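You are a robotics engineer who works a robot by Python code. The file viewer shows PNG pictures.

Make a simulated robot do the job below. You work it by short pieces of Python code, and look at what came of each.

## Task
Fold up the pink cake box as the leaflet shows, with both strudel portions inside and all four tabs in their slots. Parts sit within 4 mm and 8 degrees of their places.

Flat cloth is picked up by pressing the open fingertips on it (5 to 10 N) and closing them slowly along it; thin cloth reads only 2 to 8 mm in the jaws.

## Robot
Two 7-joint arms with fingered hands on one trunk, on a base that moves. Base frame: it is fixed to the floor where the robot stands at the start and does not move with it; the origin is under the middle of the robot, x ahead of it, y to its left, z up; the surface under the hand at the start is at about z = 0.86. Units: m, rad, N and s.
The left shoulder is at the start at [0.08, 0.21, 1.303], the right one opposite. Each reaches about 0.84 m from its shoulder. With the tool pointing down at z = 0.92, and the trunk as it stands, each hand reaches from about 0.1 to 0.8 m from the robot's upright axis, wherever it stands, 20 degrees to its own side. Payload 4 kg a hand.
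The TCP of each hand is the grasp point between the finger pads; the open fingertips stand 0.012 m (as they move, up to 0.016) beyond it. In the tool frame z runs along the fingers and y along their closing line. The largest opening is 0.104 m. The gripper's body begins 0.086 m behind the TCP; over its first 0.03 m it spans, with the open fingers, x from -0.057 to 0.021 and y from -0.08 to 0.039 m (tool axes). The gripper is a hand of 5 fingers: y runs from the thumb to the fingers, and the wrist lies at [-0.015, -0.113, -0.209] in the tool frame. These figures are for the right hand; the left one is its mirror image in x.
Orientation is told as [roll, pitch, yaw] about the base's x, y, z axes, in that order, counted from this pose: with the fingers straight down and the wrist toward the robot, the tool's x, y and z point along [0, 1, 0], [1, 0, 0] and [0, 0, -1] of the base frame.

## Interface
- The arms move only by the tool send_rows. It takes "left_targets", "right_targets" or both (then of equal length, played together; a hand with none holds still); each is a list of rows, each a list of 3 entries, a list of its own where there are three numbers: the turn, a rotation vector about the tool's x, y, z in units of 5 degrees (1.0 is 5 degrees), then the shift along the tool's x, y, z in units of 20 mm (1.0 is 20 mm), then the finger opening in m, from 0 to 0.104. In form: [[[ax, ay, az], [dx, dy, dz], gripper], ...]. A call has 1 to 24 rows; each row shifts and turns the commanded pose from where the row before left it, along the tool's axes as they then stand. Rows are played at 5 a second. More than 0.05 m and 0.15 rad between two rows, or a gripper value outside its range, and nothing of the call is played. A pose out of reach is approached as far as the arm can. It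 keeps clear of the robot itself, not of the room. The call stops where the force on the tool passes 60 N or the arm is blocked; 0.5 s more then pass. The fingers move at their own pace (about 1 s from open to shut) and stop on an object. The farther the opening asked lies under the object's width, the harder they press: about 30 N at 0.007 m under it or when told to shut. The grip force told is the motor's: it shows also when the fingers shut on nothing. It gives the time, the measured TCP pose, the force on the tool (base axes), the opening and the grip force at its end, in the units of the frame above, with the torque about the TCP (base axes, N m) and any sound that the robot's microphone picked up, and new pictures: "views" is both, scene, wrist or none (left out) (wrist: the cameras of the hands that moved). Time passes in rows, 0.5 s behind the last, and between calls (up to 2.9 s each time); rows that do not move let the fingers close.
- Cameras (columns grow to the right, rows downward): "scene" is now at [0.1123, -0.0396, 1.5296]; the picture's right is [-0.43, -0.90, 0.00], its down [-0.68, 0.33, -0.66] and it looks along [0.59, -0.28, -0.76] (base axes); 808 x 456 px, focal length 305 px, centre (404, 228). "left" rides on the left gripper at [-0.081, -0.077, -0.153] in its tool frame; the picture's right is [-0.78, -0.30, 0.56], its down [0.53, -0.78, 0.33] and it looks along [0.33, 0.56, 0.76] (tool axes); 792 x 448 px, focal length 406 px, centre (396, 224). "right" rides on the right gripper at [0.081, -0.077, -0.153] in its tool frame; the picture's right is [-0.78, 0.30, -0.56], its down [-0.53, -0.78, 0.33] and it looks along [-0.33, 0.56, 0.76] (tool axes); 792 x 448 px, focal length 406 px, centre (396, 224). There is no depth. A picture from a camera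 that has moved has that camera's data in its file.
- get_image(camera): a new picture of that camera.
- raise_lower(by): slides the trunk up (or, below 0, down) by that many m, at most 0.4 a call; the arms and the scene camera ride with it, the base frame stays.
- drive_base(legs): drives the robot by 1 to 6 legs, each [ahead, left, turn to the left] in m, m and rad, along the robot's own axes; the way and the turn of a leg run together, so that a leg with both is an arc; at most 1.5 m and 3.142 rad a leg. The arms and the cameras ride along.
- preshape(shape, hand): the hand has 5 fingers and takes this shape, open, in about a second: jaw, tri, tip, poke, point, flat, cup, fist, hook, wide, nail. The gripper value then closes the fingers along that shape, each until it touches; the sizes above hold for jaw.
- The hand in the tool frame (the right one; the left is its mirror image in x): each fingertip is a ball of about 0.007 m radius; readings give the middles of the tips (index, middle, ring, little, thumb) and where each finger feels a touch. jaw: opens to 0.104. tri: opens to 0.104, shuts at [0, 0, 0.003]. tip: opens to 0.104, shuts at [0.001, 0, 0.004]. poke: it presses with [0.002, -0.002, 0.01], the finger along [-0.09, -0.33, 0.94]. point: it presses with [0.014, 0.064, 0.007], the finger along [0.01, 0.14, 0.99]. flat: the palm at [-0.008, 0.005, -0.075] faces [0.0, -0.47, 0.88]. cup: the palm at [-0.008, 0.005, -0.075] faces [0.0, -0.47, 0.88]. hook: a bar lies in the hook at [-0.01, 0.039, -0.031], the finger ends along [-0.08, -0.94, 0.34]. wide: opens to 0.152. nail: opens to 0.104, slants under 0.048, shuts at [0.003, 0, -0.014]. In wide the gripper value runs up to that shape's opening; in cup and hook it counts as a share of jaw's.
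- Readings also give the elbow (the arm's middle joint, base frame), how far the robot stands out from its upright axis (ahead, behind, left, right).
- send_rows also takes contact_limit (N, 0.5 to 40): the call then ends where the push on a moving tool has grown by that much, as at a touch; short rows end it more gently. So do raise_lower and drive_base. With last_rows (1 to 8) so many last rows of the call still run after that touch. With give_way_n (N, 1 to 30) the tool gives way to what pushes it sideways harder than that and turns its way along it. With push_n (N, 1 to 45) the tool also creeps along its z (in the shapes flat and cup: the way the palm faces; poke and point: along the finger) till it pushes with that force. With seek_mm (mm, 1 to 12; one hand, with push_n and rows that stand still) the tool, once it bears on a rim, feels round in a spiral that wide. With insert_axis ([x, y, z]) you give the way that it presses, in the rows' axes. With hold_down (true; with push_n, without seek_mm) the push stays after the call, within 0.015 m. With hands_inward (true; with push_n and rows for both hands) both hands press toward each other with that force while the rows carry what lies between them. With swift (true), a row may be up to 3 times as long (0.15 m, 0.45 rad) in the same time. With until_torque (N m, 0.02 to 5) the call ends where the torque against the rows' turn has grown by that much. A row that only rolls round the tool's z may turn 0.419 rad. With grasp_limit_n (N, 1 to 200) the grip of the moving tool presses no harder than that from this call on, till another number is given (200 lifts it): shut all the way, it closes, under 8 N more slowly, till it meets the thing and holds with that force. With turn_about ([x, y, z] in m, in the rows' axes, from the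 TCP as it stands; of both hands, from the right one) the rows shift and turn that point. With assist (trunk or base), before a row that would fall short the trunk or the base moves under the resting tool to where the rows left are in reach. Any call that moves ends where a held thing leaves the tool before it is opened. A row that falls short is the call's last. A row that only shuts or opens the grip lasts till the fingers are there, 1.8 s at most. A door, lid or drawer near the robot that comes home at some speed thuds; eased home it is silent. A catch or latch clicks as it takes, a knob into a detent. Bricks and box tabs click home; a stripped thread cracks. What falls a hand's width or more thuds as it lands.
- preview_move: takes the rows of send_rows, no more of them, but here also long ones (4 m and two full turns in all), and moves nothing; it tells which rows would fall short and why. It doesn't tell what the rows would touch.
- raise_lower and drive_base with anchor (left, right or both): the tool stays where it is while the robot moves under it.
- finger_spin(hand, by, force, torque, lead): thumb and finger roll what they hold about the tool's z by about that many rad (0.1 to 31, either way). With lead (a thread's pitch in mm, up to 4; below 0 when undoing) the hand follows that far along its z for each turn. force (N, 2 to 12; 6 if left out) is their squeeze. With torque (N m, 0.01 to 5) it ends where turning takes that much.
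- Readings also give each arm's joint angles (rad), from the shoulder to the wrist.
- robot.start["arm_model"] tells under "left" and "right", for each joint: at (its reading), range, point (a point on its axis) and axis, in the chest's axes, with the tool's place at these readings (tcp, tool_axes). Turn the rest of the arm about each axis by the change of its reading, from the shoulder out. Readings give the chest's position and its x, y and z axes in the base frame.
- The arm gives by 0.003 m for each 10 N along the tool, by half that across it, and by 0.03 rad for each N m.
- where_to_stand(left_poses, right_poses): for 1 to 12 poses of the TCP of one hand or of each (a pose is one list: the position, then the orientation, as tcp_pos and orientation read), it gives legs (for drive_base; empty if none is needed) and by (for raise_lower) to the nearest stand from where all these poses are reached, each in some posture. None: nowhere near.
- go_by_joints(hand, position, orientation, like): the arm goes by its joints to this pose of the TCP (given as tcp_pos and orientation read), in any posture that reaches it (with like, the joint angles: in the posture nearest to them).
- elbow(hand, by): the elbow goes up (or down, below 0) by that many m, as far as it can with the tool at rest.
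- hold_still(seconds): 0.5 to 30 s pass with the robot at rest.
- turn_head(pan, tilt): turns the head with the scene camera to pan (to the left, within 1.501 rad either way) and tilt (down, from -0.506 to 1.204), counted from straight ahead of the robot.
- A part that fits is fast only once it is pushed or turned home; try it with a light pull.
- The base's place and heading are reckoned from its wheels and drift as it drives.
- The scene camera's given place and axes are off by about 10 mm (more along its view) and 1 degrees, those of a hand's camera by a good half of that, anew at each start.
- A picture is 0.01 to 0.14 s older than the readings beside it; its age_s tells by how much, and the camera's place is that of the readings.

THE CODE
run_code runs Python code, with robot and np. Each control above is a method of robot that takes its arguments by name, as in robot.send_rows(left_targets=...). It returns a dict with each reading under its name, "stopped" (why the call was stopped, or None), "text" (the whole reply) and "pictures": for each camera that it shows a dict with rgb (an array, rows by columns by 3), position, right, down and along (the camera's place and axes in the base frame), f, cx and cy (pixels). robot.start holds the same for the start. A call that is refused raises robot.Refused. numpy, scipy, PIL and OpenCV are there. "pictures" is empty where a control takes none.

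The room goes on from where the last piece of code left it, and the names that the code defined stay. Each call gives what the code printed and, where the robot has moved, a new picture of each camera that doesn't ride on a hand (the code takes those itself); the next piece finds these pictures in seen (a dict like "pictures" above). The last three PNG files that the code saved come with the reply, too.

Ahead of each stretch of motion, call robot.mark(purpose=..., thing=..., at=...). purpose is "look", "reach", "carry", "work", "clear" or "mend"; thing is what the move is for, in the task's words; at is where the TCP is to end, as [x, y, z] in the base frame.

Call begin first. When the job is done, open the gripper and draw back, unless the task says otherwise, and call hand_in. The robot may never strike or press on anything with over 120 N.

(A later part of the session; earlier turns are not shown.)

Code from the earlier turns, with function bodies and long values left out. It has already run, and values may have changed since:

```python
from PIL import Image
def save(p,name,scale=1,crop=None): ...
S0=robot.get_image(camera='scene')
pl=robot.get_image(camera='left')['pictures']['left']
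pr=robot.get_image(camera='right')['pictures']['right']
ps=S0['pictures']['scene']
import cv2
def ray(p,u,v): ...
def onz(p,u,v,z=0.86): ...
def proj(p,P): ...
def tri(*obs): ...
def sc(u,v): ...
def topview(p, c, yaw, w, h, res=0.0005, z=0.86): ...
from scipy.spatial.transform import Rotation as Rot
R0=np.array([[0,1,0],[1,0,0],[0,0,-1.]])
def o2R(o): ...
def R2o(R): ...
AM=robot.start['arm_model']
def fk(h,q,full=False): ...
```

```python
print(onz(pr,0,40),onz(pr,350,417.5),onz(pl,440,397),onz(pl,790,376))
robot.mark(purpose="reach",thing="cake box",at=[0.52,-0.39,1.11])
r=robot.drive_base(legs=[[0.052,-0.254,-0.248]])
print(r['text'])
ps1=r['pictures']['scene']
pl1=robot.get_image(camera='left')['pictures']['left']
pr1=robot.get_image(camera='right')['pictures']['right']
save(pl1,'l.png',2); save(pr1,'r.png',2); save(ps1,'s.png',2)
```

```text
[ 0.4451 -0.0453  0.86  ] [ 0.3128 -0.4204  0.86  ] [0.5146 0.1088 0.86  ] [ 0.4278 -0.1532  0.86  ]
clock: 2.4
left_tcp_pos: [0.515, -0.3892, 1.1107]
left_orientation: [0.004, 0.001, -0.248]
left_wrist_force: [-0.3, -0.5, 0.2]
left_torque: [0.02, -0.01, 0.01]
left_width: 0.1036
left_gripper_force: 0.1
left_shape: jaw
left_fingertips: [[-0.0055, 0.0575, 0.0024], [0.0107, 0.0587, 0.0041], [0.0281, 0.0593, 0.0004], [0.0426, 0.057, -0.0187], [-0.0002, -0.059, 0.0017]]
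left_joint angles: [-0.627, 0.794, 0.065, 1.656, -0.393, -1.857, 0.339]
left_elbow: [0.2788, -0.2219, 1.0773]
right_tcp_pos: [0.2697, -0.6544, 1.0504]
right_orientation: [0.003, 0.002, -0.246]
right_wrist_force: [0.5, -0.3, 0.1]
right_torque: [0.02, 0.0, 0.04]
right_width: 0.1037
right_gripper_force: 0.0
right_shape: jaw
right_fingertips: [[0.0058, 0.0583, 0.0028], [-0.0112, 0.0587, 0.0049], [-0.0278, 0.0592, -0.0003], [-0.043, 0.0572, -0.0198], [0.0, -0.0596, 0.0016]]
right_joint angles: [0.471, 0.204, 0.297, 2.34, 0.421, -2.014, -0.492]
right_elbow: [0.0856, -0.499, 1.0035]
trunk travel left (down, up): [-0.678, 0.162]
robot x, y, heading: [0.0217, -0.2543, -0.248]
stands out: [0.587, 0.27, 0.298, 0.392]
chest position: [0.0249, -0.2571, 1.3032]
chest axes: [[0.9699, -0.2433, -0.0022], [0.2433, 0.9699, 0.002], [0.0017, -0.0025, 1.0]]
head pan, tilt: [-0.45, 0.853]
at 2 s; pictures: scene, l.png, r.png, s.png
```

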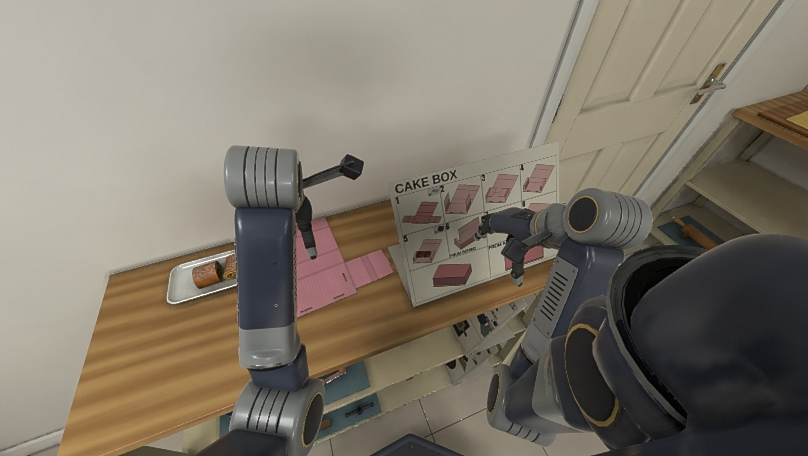

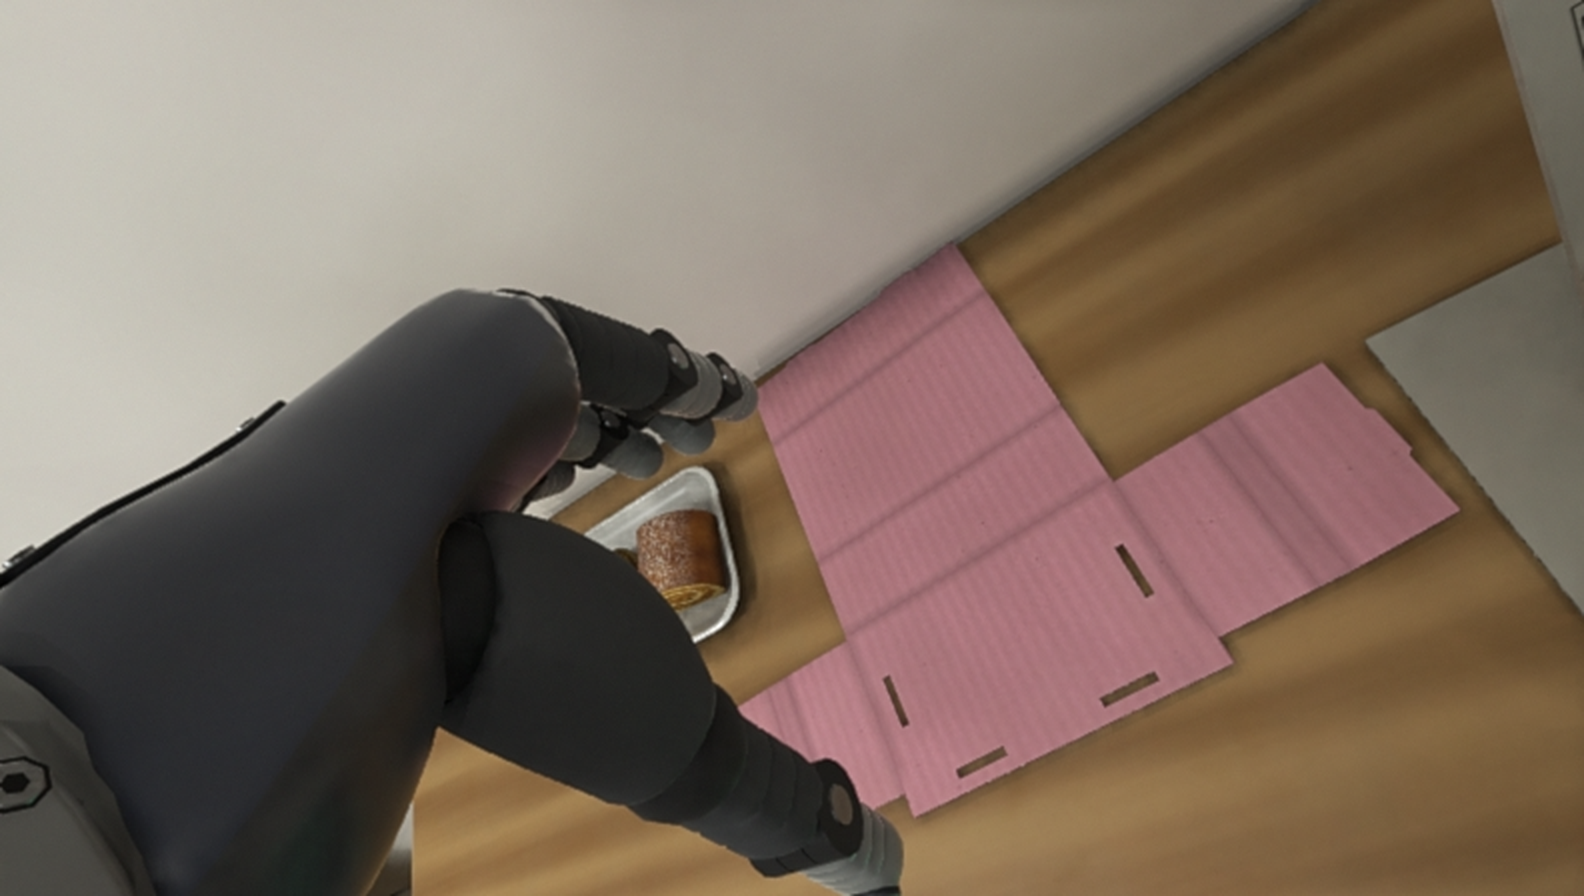

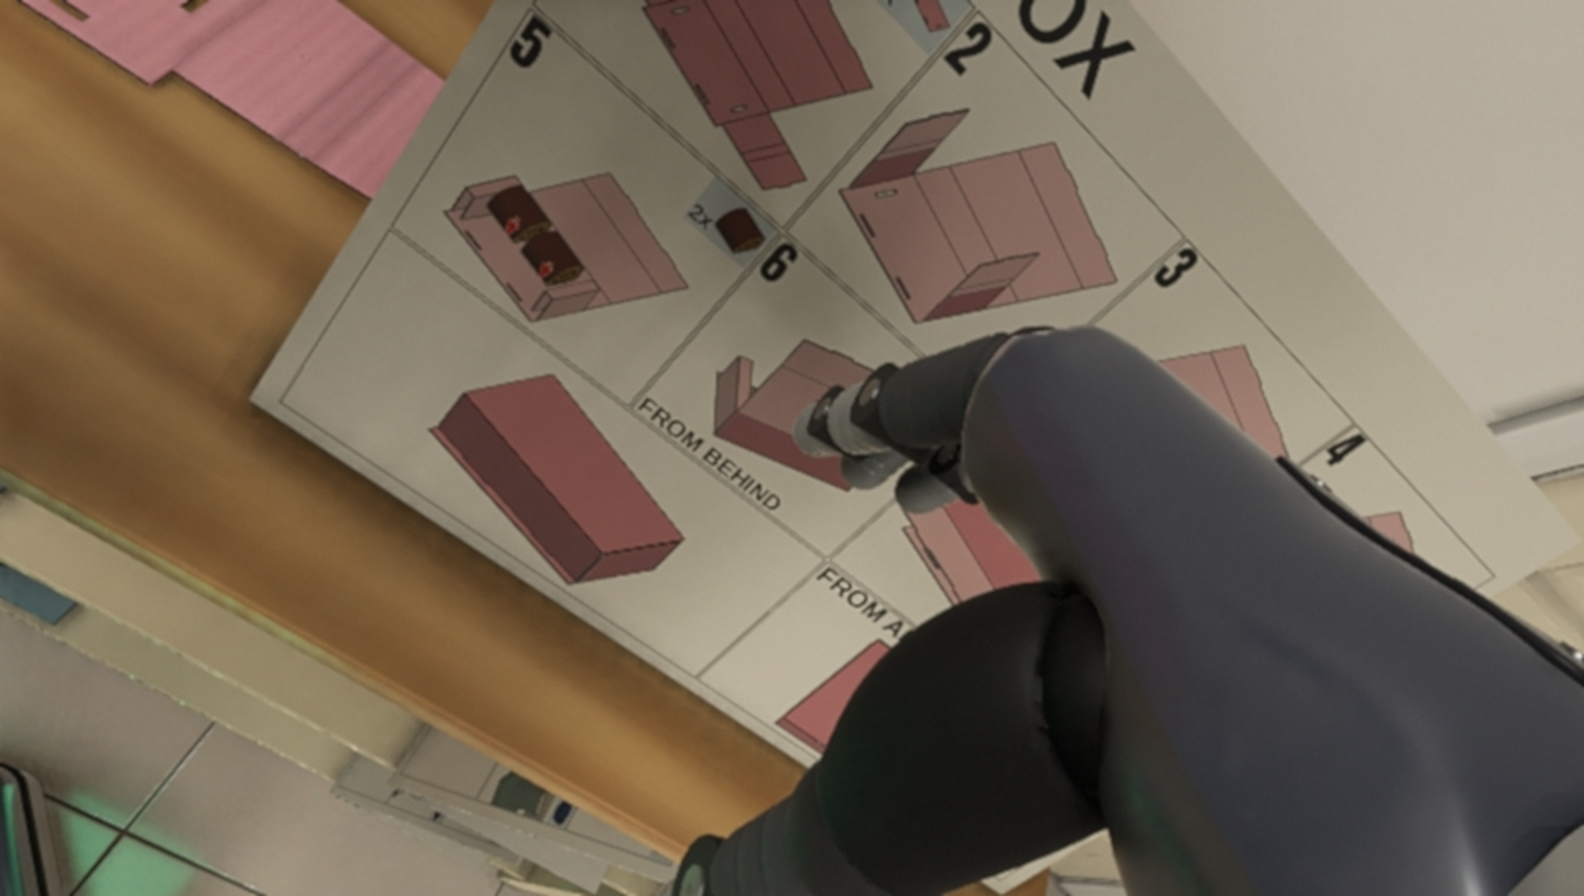

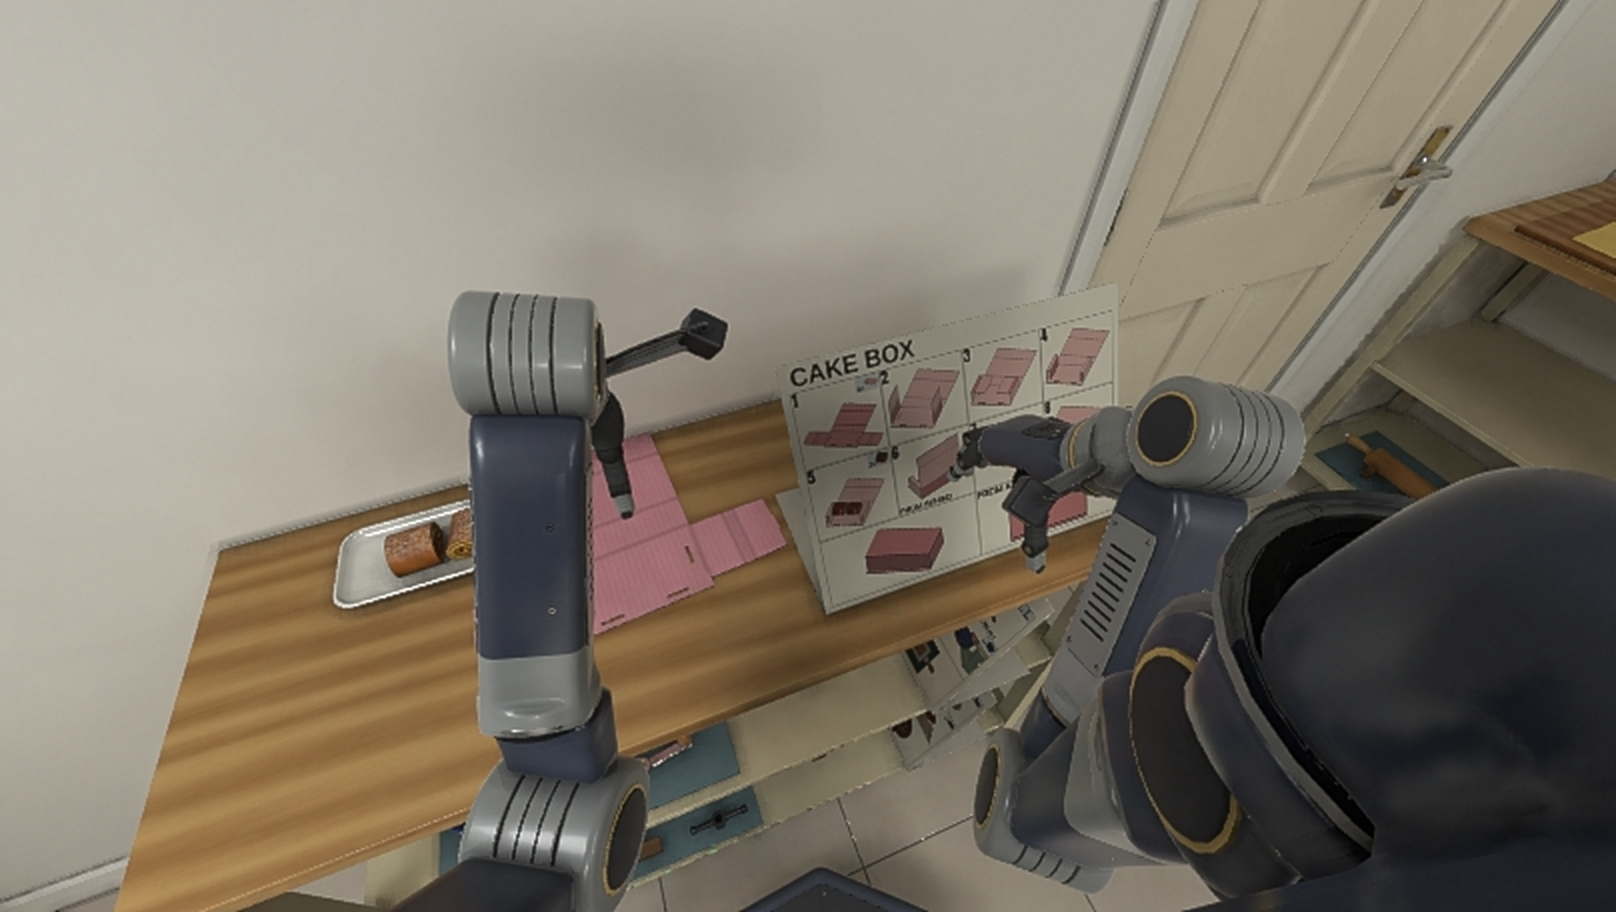

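```python
Image.fromarray(topview(pl1,(0.60,-0.40),-0.248,0.6,0.45,res=0.0004)).save('a.png')
im=Image.fromarray(pr1['rgb']).rotate(38,Image.BICUBIC,center=(300,130)).crop((190,50,440,330)).resize((1250,1400),Image.LANCZOS); im.save('b.png')
Image.fromarray(topview(ps1,(0.60,-0.40),-0.248,0.8,0.5,res=0.0005)).save('c.png')
```

```text
at 2 s; pictures: a.png, b.png, c.png
```

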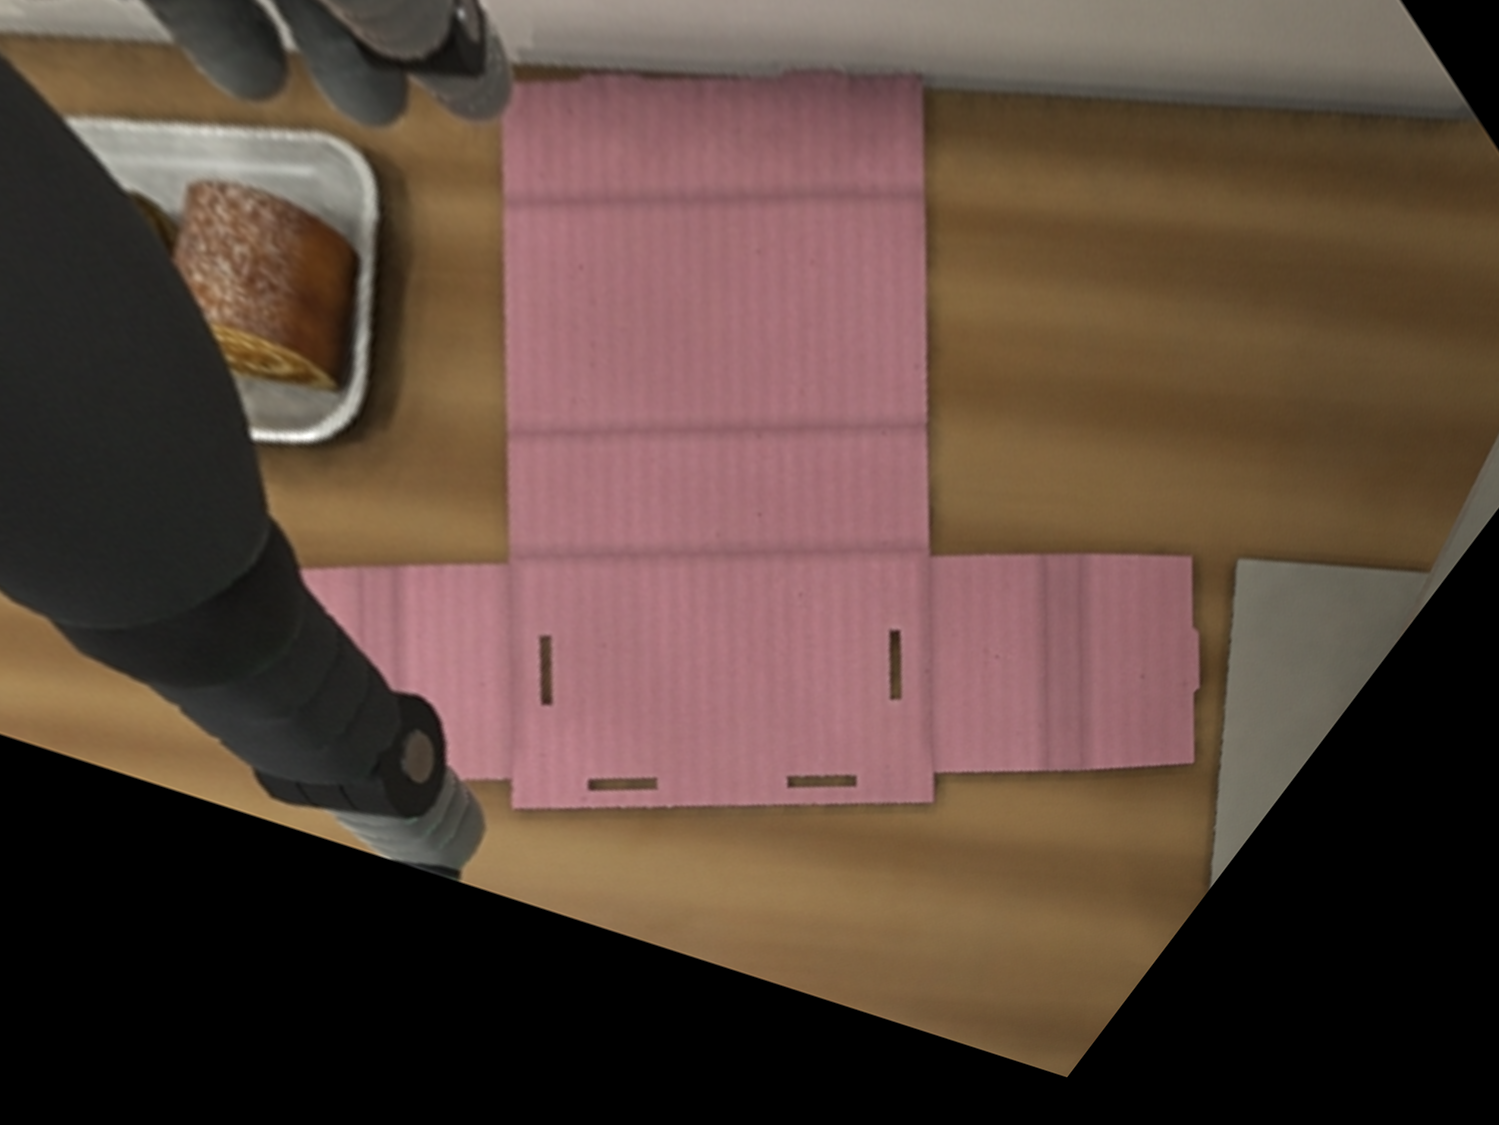

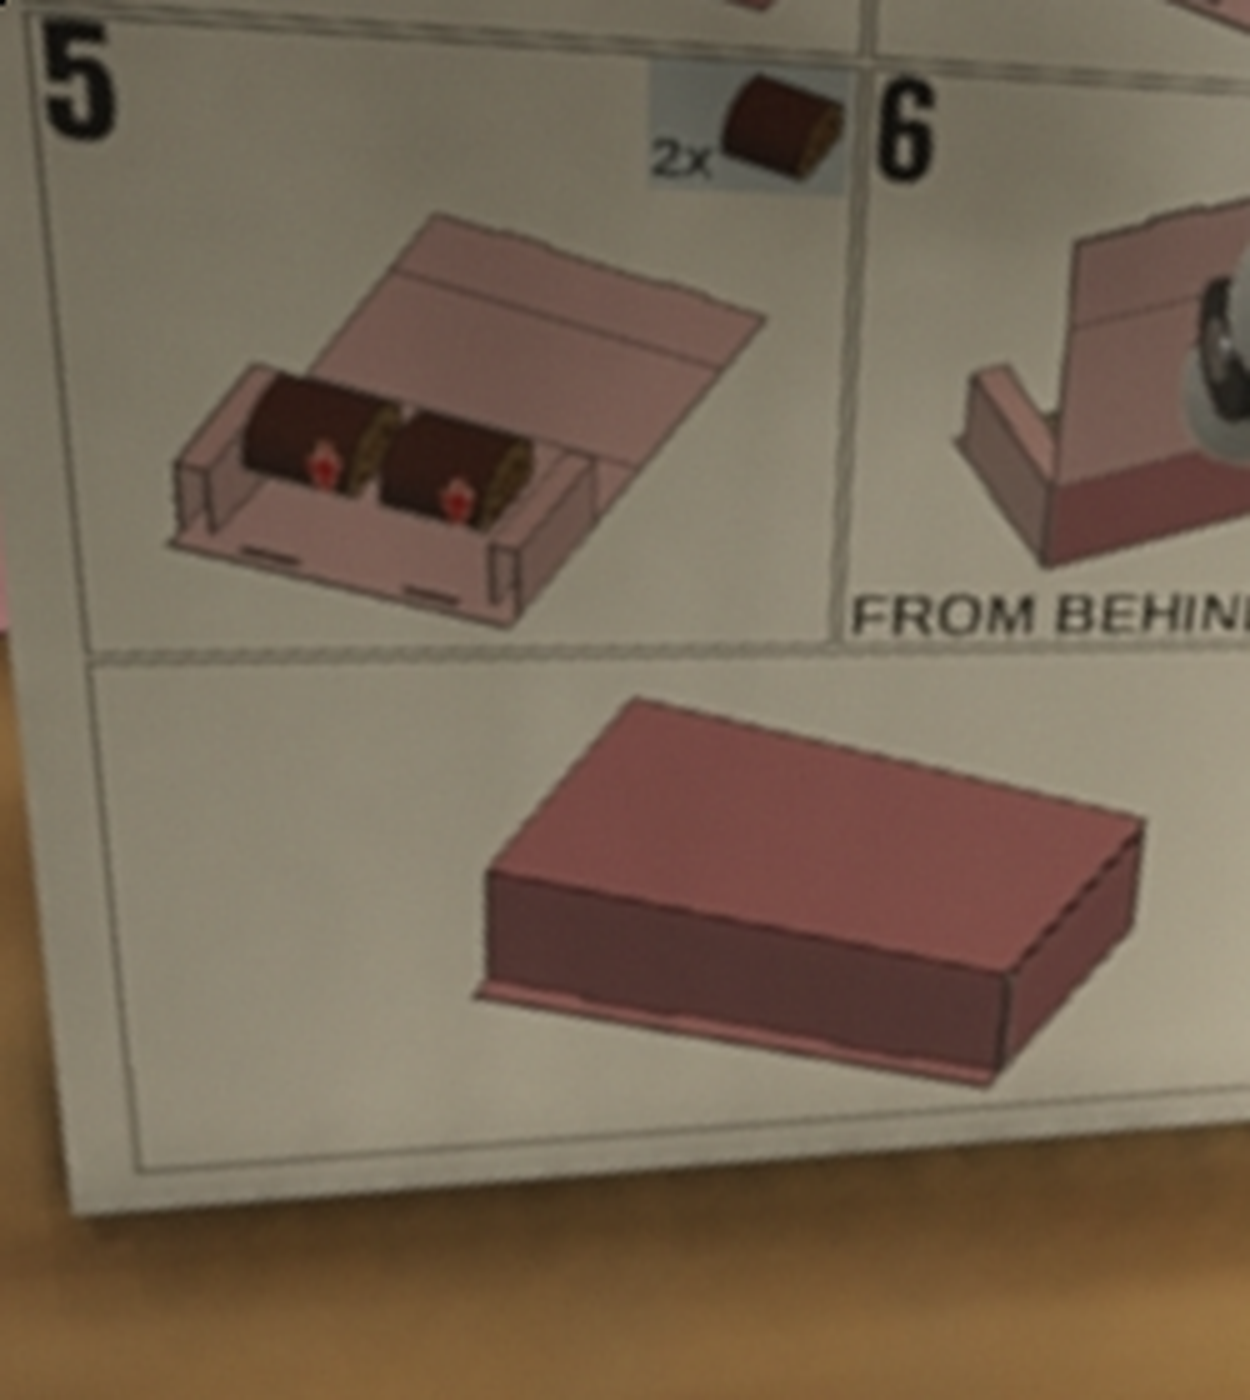

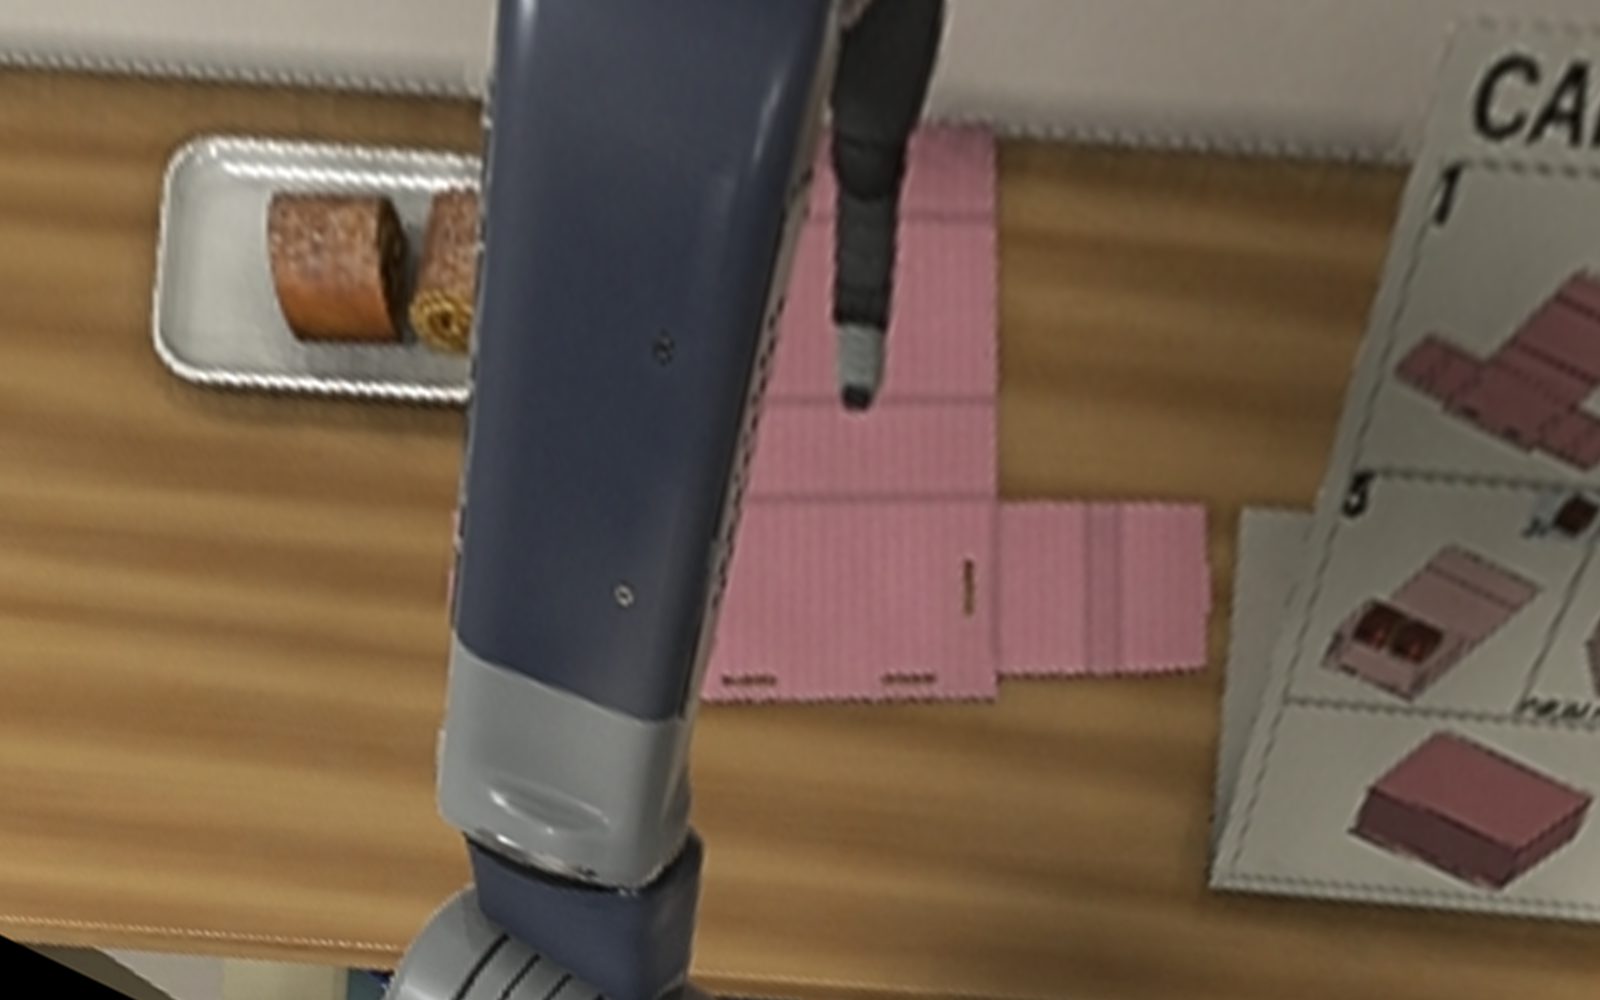

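```python
robot.mark(purpose="reach",thing="left side flap of the cake box",at=[0.515,-0.389,1.11])
r=robot.preshape(shape='nail',hand='left')
print(r['text'])
pl2=robot.get_image(camera='left')['pictures']['left']
save(pl2,'l.png',2)
```

```text
clock: 3.3
left_tcp_pos: [0.5157, -0.387, 1.1115]
left_orientation: [0.002, 0.001, -0.248]
left_wrist_force: [0.1, 0.8, 0.7]
left_torque: [0.02, -0.02, -0.01]
left_width: 0.098
left_gripper_force: 0.1
left_shape: nail
left_fingertips: [[-0.0002, 0.0578, 0.002], [0.0083, -0.0032, -0.0458], [0.0244, -0.0072, -0.0533], [0.0367, -0.0089, -0.0559], [-0.0002, -0.059, 0.0017]]
left_joint angles: [-0.627, 0.794, 0.065, 1.658, -0.393, -1.857, 0.339]
left_elbow: [0.2788, -0.2219, 1.0773]
right_tcp_pos: [0.2689, -0.6533, 1.0529]
right_orientation: [0.003, 0.002, -0.246]
right_wrist_force: [-0.7, 0.0, 0.5]
right_torque: [0.04, -0.01, 0.0]
right_width: 0.1037
right_gripper_force: 0.2
right_shape: jaw
right_fingertips: [[0.0058, 0.0583, 0.0028], [-0.0112, 0.0587, 0.0049], [-0.0278, 0.0592, -0.0003], [-0.043, 0.0572, -0.0198], [0.0, -0.0596, 0.0016]]
right_joint angles: [0.471, 0.204, 0.297, 2.34, 0.421, -2.014, -0.492]
right_elbow: [0.0844, -0.5007, 1.0038]
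trunk travel left (down, up): [-0.678, 0.162]
robot x, y, heading: [0.0217, -0.2543, -0.248]
stands out: [0.577, 0.27, 0.299, 0.39]
chest position: [0.0236, -0.2553, 1.3032]
chest axes: [[0.97, -0.2431, -0.002], [0.2431, 0.97, 0.0008], [0.0017, -0.0013, 1.0]]
head pan, tilt: [-0.45, 0.853]
at 4 s; pictures: scene, l.png
```

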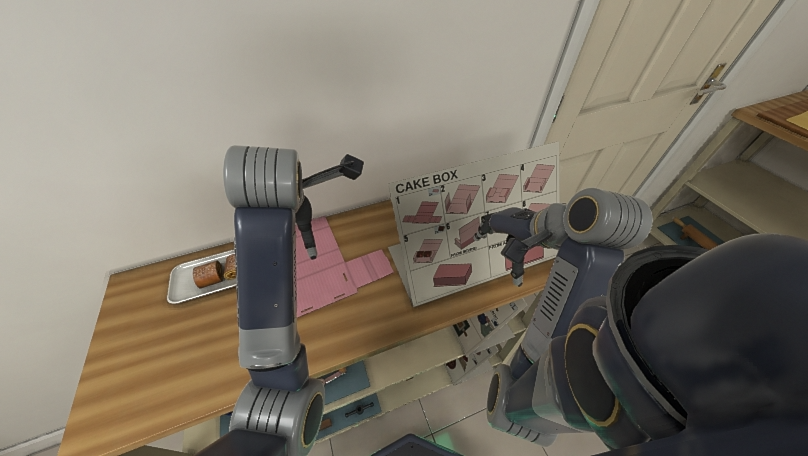

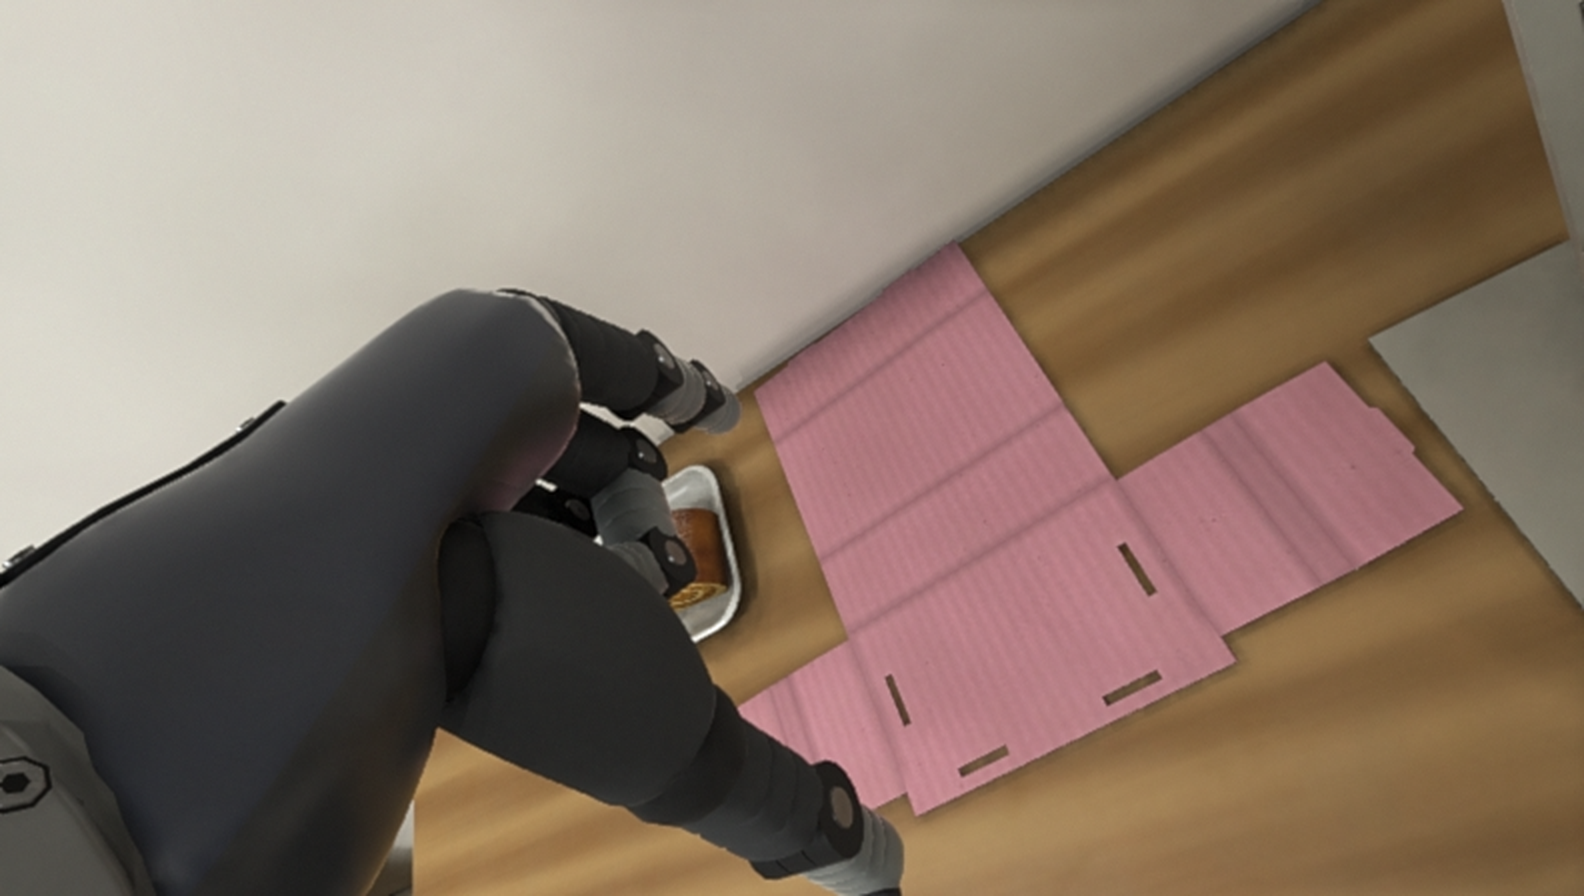

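```python
from scipy.spatial.transform import Slerp
D=np.pi/180
BOX={'o':np.array([0.5623,-0.3784,0.86]),'yaw':-0.233}
def RB(): return Rot.from_euler('z',BOX['yaw']).as_matrix()
def b2w(p): return BOX['o']+RB()@np.array(p,float)
def w2b(p): return RB().T@(np.array(p,float)-BOX['o'])
def Rx(a): return Rot.from_euler('x',a*D).as_matrix()
def Ry(a): return Rot.from_euler('y',a*D).as_matrix()
def Rz(a): return Rot.from_euler('z',a*D).as_matrix()
LAST=r
CMD={}
def upd(r):
    global LAST; LAST=r; return r
def meas(h,r=None):
    r=r or LAST
    return w2b(r[h+'_tcp_pos']),RB().T@o2R(r[h+'_orientation'])
def sync(h): 
    CMD[h]=(np.array(LAST[h+'_tcp_pos'],float),o2R(LAST[h+'_orientation']))
def cmdb(h): return w2b(CMD[h][0]),RB().T@CMD[h][1]
GRIP={'left':0.104,'right':0.104}
sync('left');sync('right')
def interp(h,wps,n,ease=True,smooth=0):
    # wps: list of (pos_box,R_box,grip); returns n poses evenly spaced (eased)
    p0,Rr=cmdb(h); W=[(p0,Rr,GRIP[h])]+[(np.array(w[0],float),w[1],w[2]) for w in wps]
    L=[0]
    for a,b in zip(W[:-1],W[1:]):
        L.append(L[-1]+max(np.linalg.norm(b[0]-a[0])/0.05,Rot.from_matrix(a[1].T@b[1]).magnitude()/0.15,1e-3))
    L=np.array(L);t=np.arange(1,n+1)/n
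    if ease: t=0.6*t+0.4*(1-np.cos(np.pi*t))/2
    s=np.clip(t*L[-1],0,L[-1]);sl=Slerp(L,Rot.from_matrix([w[1] for w in W]))
    PP=np.array([w[0] for w in W]);G=[w[2] for w in W]
    out=[(np.array([np.interp(x,L,PP[:,k]) for k in range(3)]),sl(x).as_matrix(),float(np.interp(x,L,G))) for x in s]
    for _ in range(smooth):
        ps_=[p0]+[o[0] for o in out]
        out=[((ps_[i]+2*ps_[i+1]+ps_[i+2])/4,out[i][1],out[i][2]) for i in range(n-1)]+[out[-1]]
    return out
def torows(h,poses):
    p,R=cmdb(h);rows=[]
    for q,Q,g in poses:
        a=Rot.from_matrix(R.T@Q).as_rotvec();d=R.T@(np.array(q)-p)
        rows.append([(a/(5*D)).tolist(),(d/0.02).tolist(),float(g)]);p,R=np.array(q,float),Q
    return rows
def brief(r,hs=('left','right')):
    print('t',r['clock'],'stopped:',r['stopped'])
    for h in hs:
        p,R=meas(h,r);T=np.array(r[h+'_fingertips'])
        print(h,'tcp',p,'rpy',R2o(R)/D,'F',RB().T@np.array(r[h+'_wrist_force']),'w',r[h+'_width'],'gf',r[h+'_gripper_force'])
        print('   index',p+R@T[0],'thumb',p+R@T[4],'q',r[h+'_joint angles'])
    known=('clock','left_tcp','right_tcp','left_ori','right_ori','left_wrist','right_wrist','left_torque','right_torque','left_width','right_width','left_grip','right_grip','left_shape','right_shape','left_fingertips','right_fingertips','left_joint','right_joint','left_elbow','right_elbow','trunk travel','robot x','stands','chest','head pan')
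    for l in r['text'].split('\n'):
        if l.strip() and not l.startswith(known): print('  >',l)
def play(left=None,right=None,preview=False,quiet=False,**kw):
    a={}
    if left is not None: a['left_targets']=torows('left',left)
    if right is not None: a['right_targets']=torows('right',right)
    if preview:
        print(robot.preview_move(**a)['text']); return
    r=upd(robot.send_rows(**a,**kw))
    for h,ps_ in (('left',left),('right',right)):
        if ps_ is None: continue
        GRIP[h]=ps_[-1][2]
        if r['stopped'] or 'push_n' in kw or 'give_way_n' in kw: sync(h)
        else: CMD[h]=(b2w(ps_[-1][0]),RB()@ps_[-1][1])
    if not quiet: brief(r)
    return r
PICS=[]
def snap(*cams):
    out=[]
    for c in cams:
        p=robot.get_image(camera=c)['pictures'][c];p['cam']=c;p['r']=LAST;PICS.append(p);out.append(p)
    return out if len(out)>1 else out[0]
print(meas('left'),meas('right'))
RH=Rx(20)@R0
RL=Rx(-12)@Rz(-90)@R0
print(RH[:,2],RL[:,1],RL[:,2])
Lp=interp('left',[([-0.03,0.12,0.20],Rx(-6)@Rz(-50)@R0,0.07),([-0.026,0.185,0.065],RL,0.04)],16,smooth=2)
Rp=interp('right',[([-0.17,-0.14,0.17],Rx(8)@R0,0.08),([-0.006,-0.04,0.06],RH,0.055)],16,smooth=2)
play(Lp,Rp,preview=True)
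```

```text
(array([-0.0434, -0.0191,  0.2515]), array([[ 0.015 ,  0.9999, -0.001 ],
       [ 0.9999, -0.015 ,  0.002 ],
       [ 0.002 , -0.001 , -1.    ]])) (array([-0.222 , -0.3352,  0.1929]), array([[ 0.013 ,  0.9999, -0.002 ],
       [ 0.9999, -0.013 ,  0.003 ],
       [ 0.003 , -0.002 , -1.    ]]))
[ 0.      0.342  -0.9397] [ 0.     -0.9781  0.2079] [ 0.     -0.2079 -0.9781]
every row is in reach
left fingertips at the last pose, as now bent (base frame): [[0.564, -0.249, 0.935], [0.589, -0.182, 0.97], [0.606, -0.181, 0.978], [0.617, -0.181, 0.983], [0.591, -0.136, 0.911]]
right fingertips at the last pose, as now bent (base frame): [[0.605, -0.422, 0.92], [0.603, -0.438, 0.913], [0.599, -0.454, 0.911], [0.592, -0.474, 0.924], [0.49, -0.401, 0.918]]
at 7 s; pictures: scene
```

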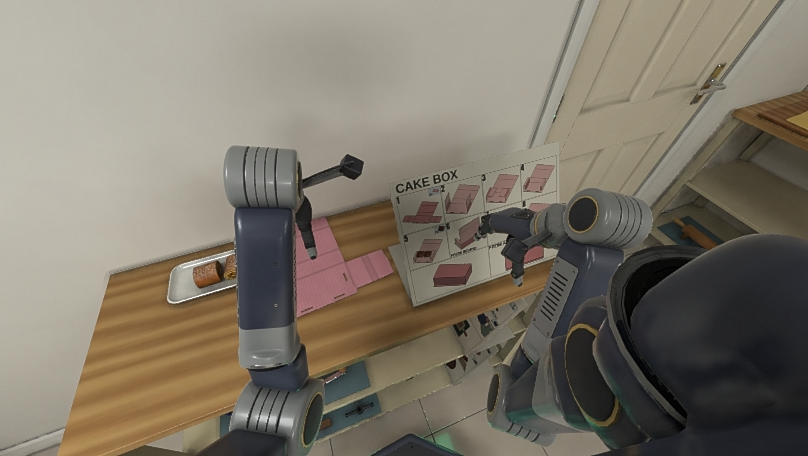

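```python
robot.mark(purpose="reach",thing="cake box floor and left side flap",at=b2w([-0.026,0.185,0.065]).tolist())
upd(robot.preshape(shape='nail',hand='right'))
r=play(Lp,Rp)
print(r['left_fingertips'],r['right_fingertips'])
r=upd(robot.turn_head(pan=0.0,tilt=0.95))
ps3,pl3,pr3=snap('scene','left','right')
save(pl3,'l.png',2); save(pr3,'r.png',2); save(ps3,'s.png',2)
```

```text
t 13.0 stopped: None
left tcp [-0.0274  0.185   0.0648] rpy [  0.     -12.2613 -90.069 ] F [-0.31    0.4403  1.6   ] w 0.0405 gf 0.0
   index [-0.0299  0.162   0.084 ] thumb [-0.0282  0.2159  0.0743] q [0.175, 0.71, 0.248, 0.956, 0.682, -1.899, -1.754]
right tcp [-0.0051 -0.04    0.0605] rpy [19.8243  0.0573  0.1146] F [ 0.4255 -0.9268 -0.2   ] w 0.0553 gf 0.1
   index [ 0.0296 -0.0435  0.0679] thumb [-0.0403 -0.0433  0.0701] q [-0.134, 0.346, -0.159, 1.499, 0.157, -1.126, 0.394]
  > left joints allow a turn about the tool's z of: [1.571, -4.712]
  > right joints allow a turn about the tool's z of: [2.443, -2.269]
[[-0.0024, 0.0265, -0.0139], [0.0089, -0.0043, -0.0468], [0.0253, -0.0072, -0.0565], [0.0364, -0.0077, -0.0622], [-0.0008, -0.0282, -0.0158]] [[-0.0009, 0.0347, -0.0082], [-0.0099, -0.0041, -0.0473], [-0.0249, -0.0066, -0.0548], [-0.0358, -0.0088, -0.0614], [0.0002, -0.0352, -0.0101]]
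at 14 s; pictures: scene, l.png, r.png, s.png
```

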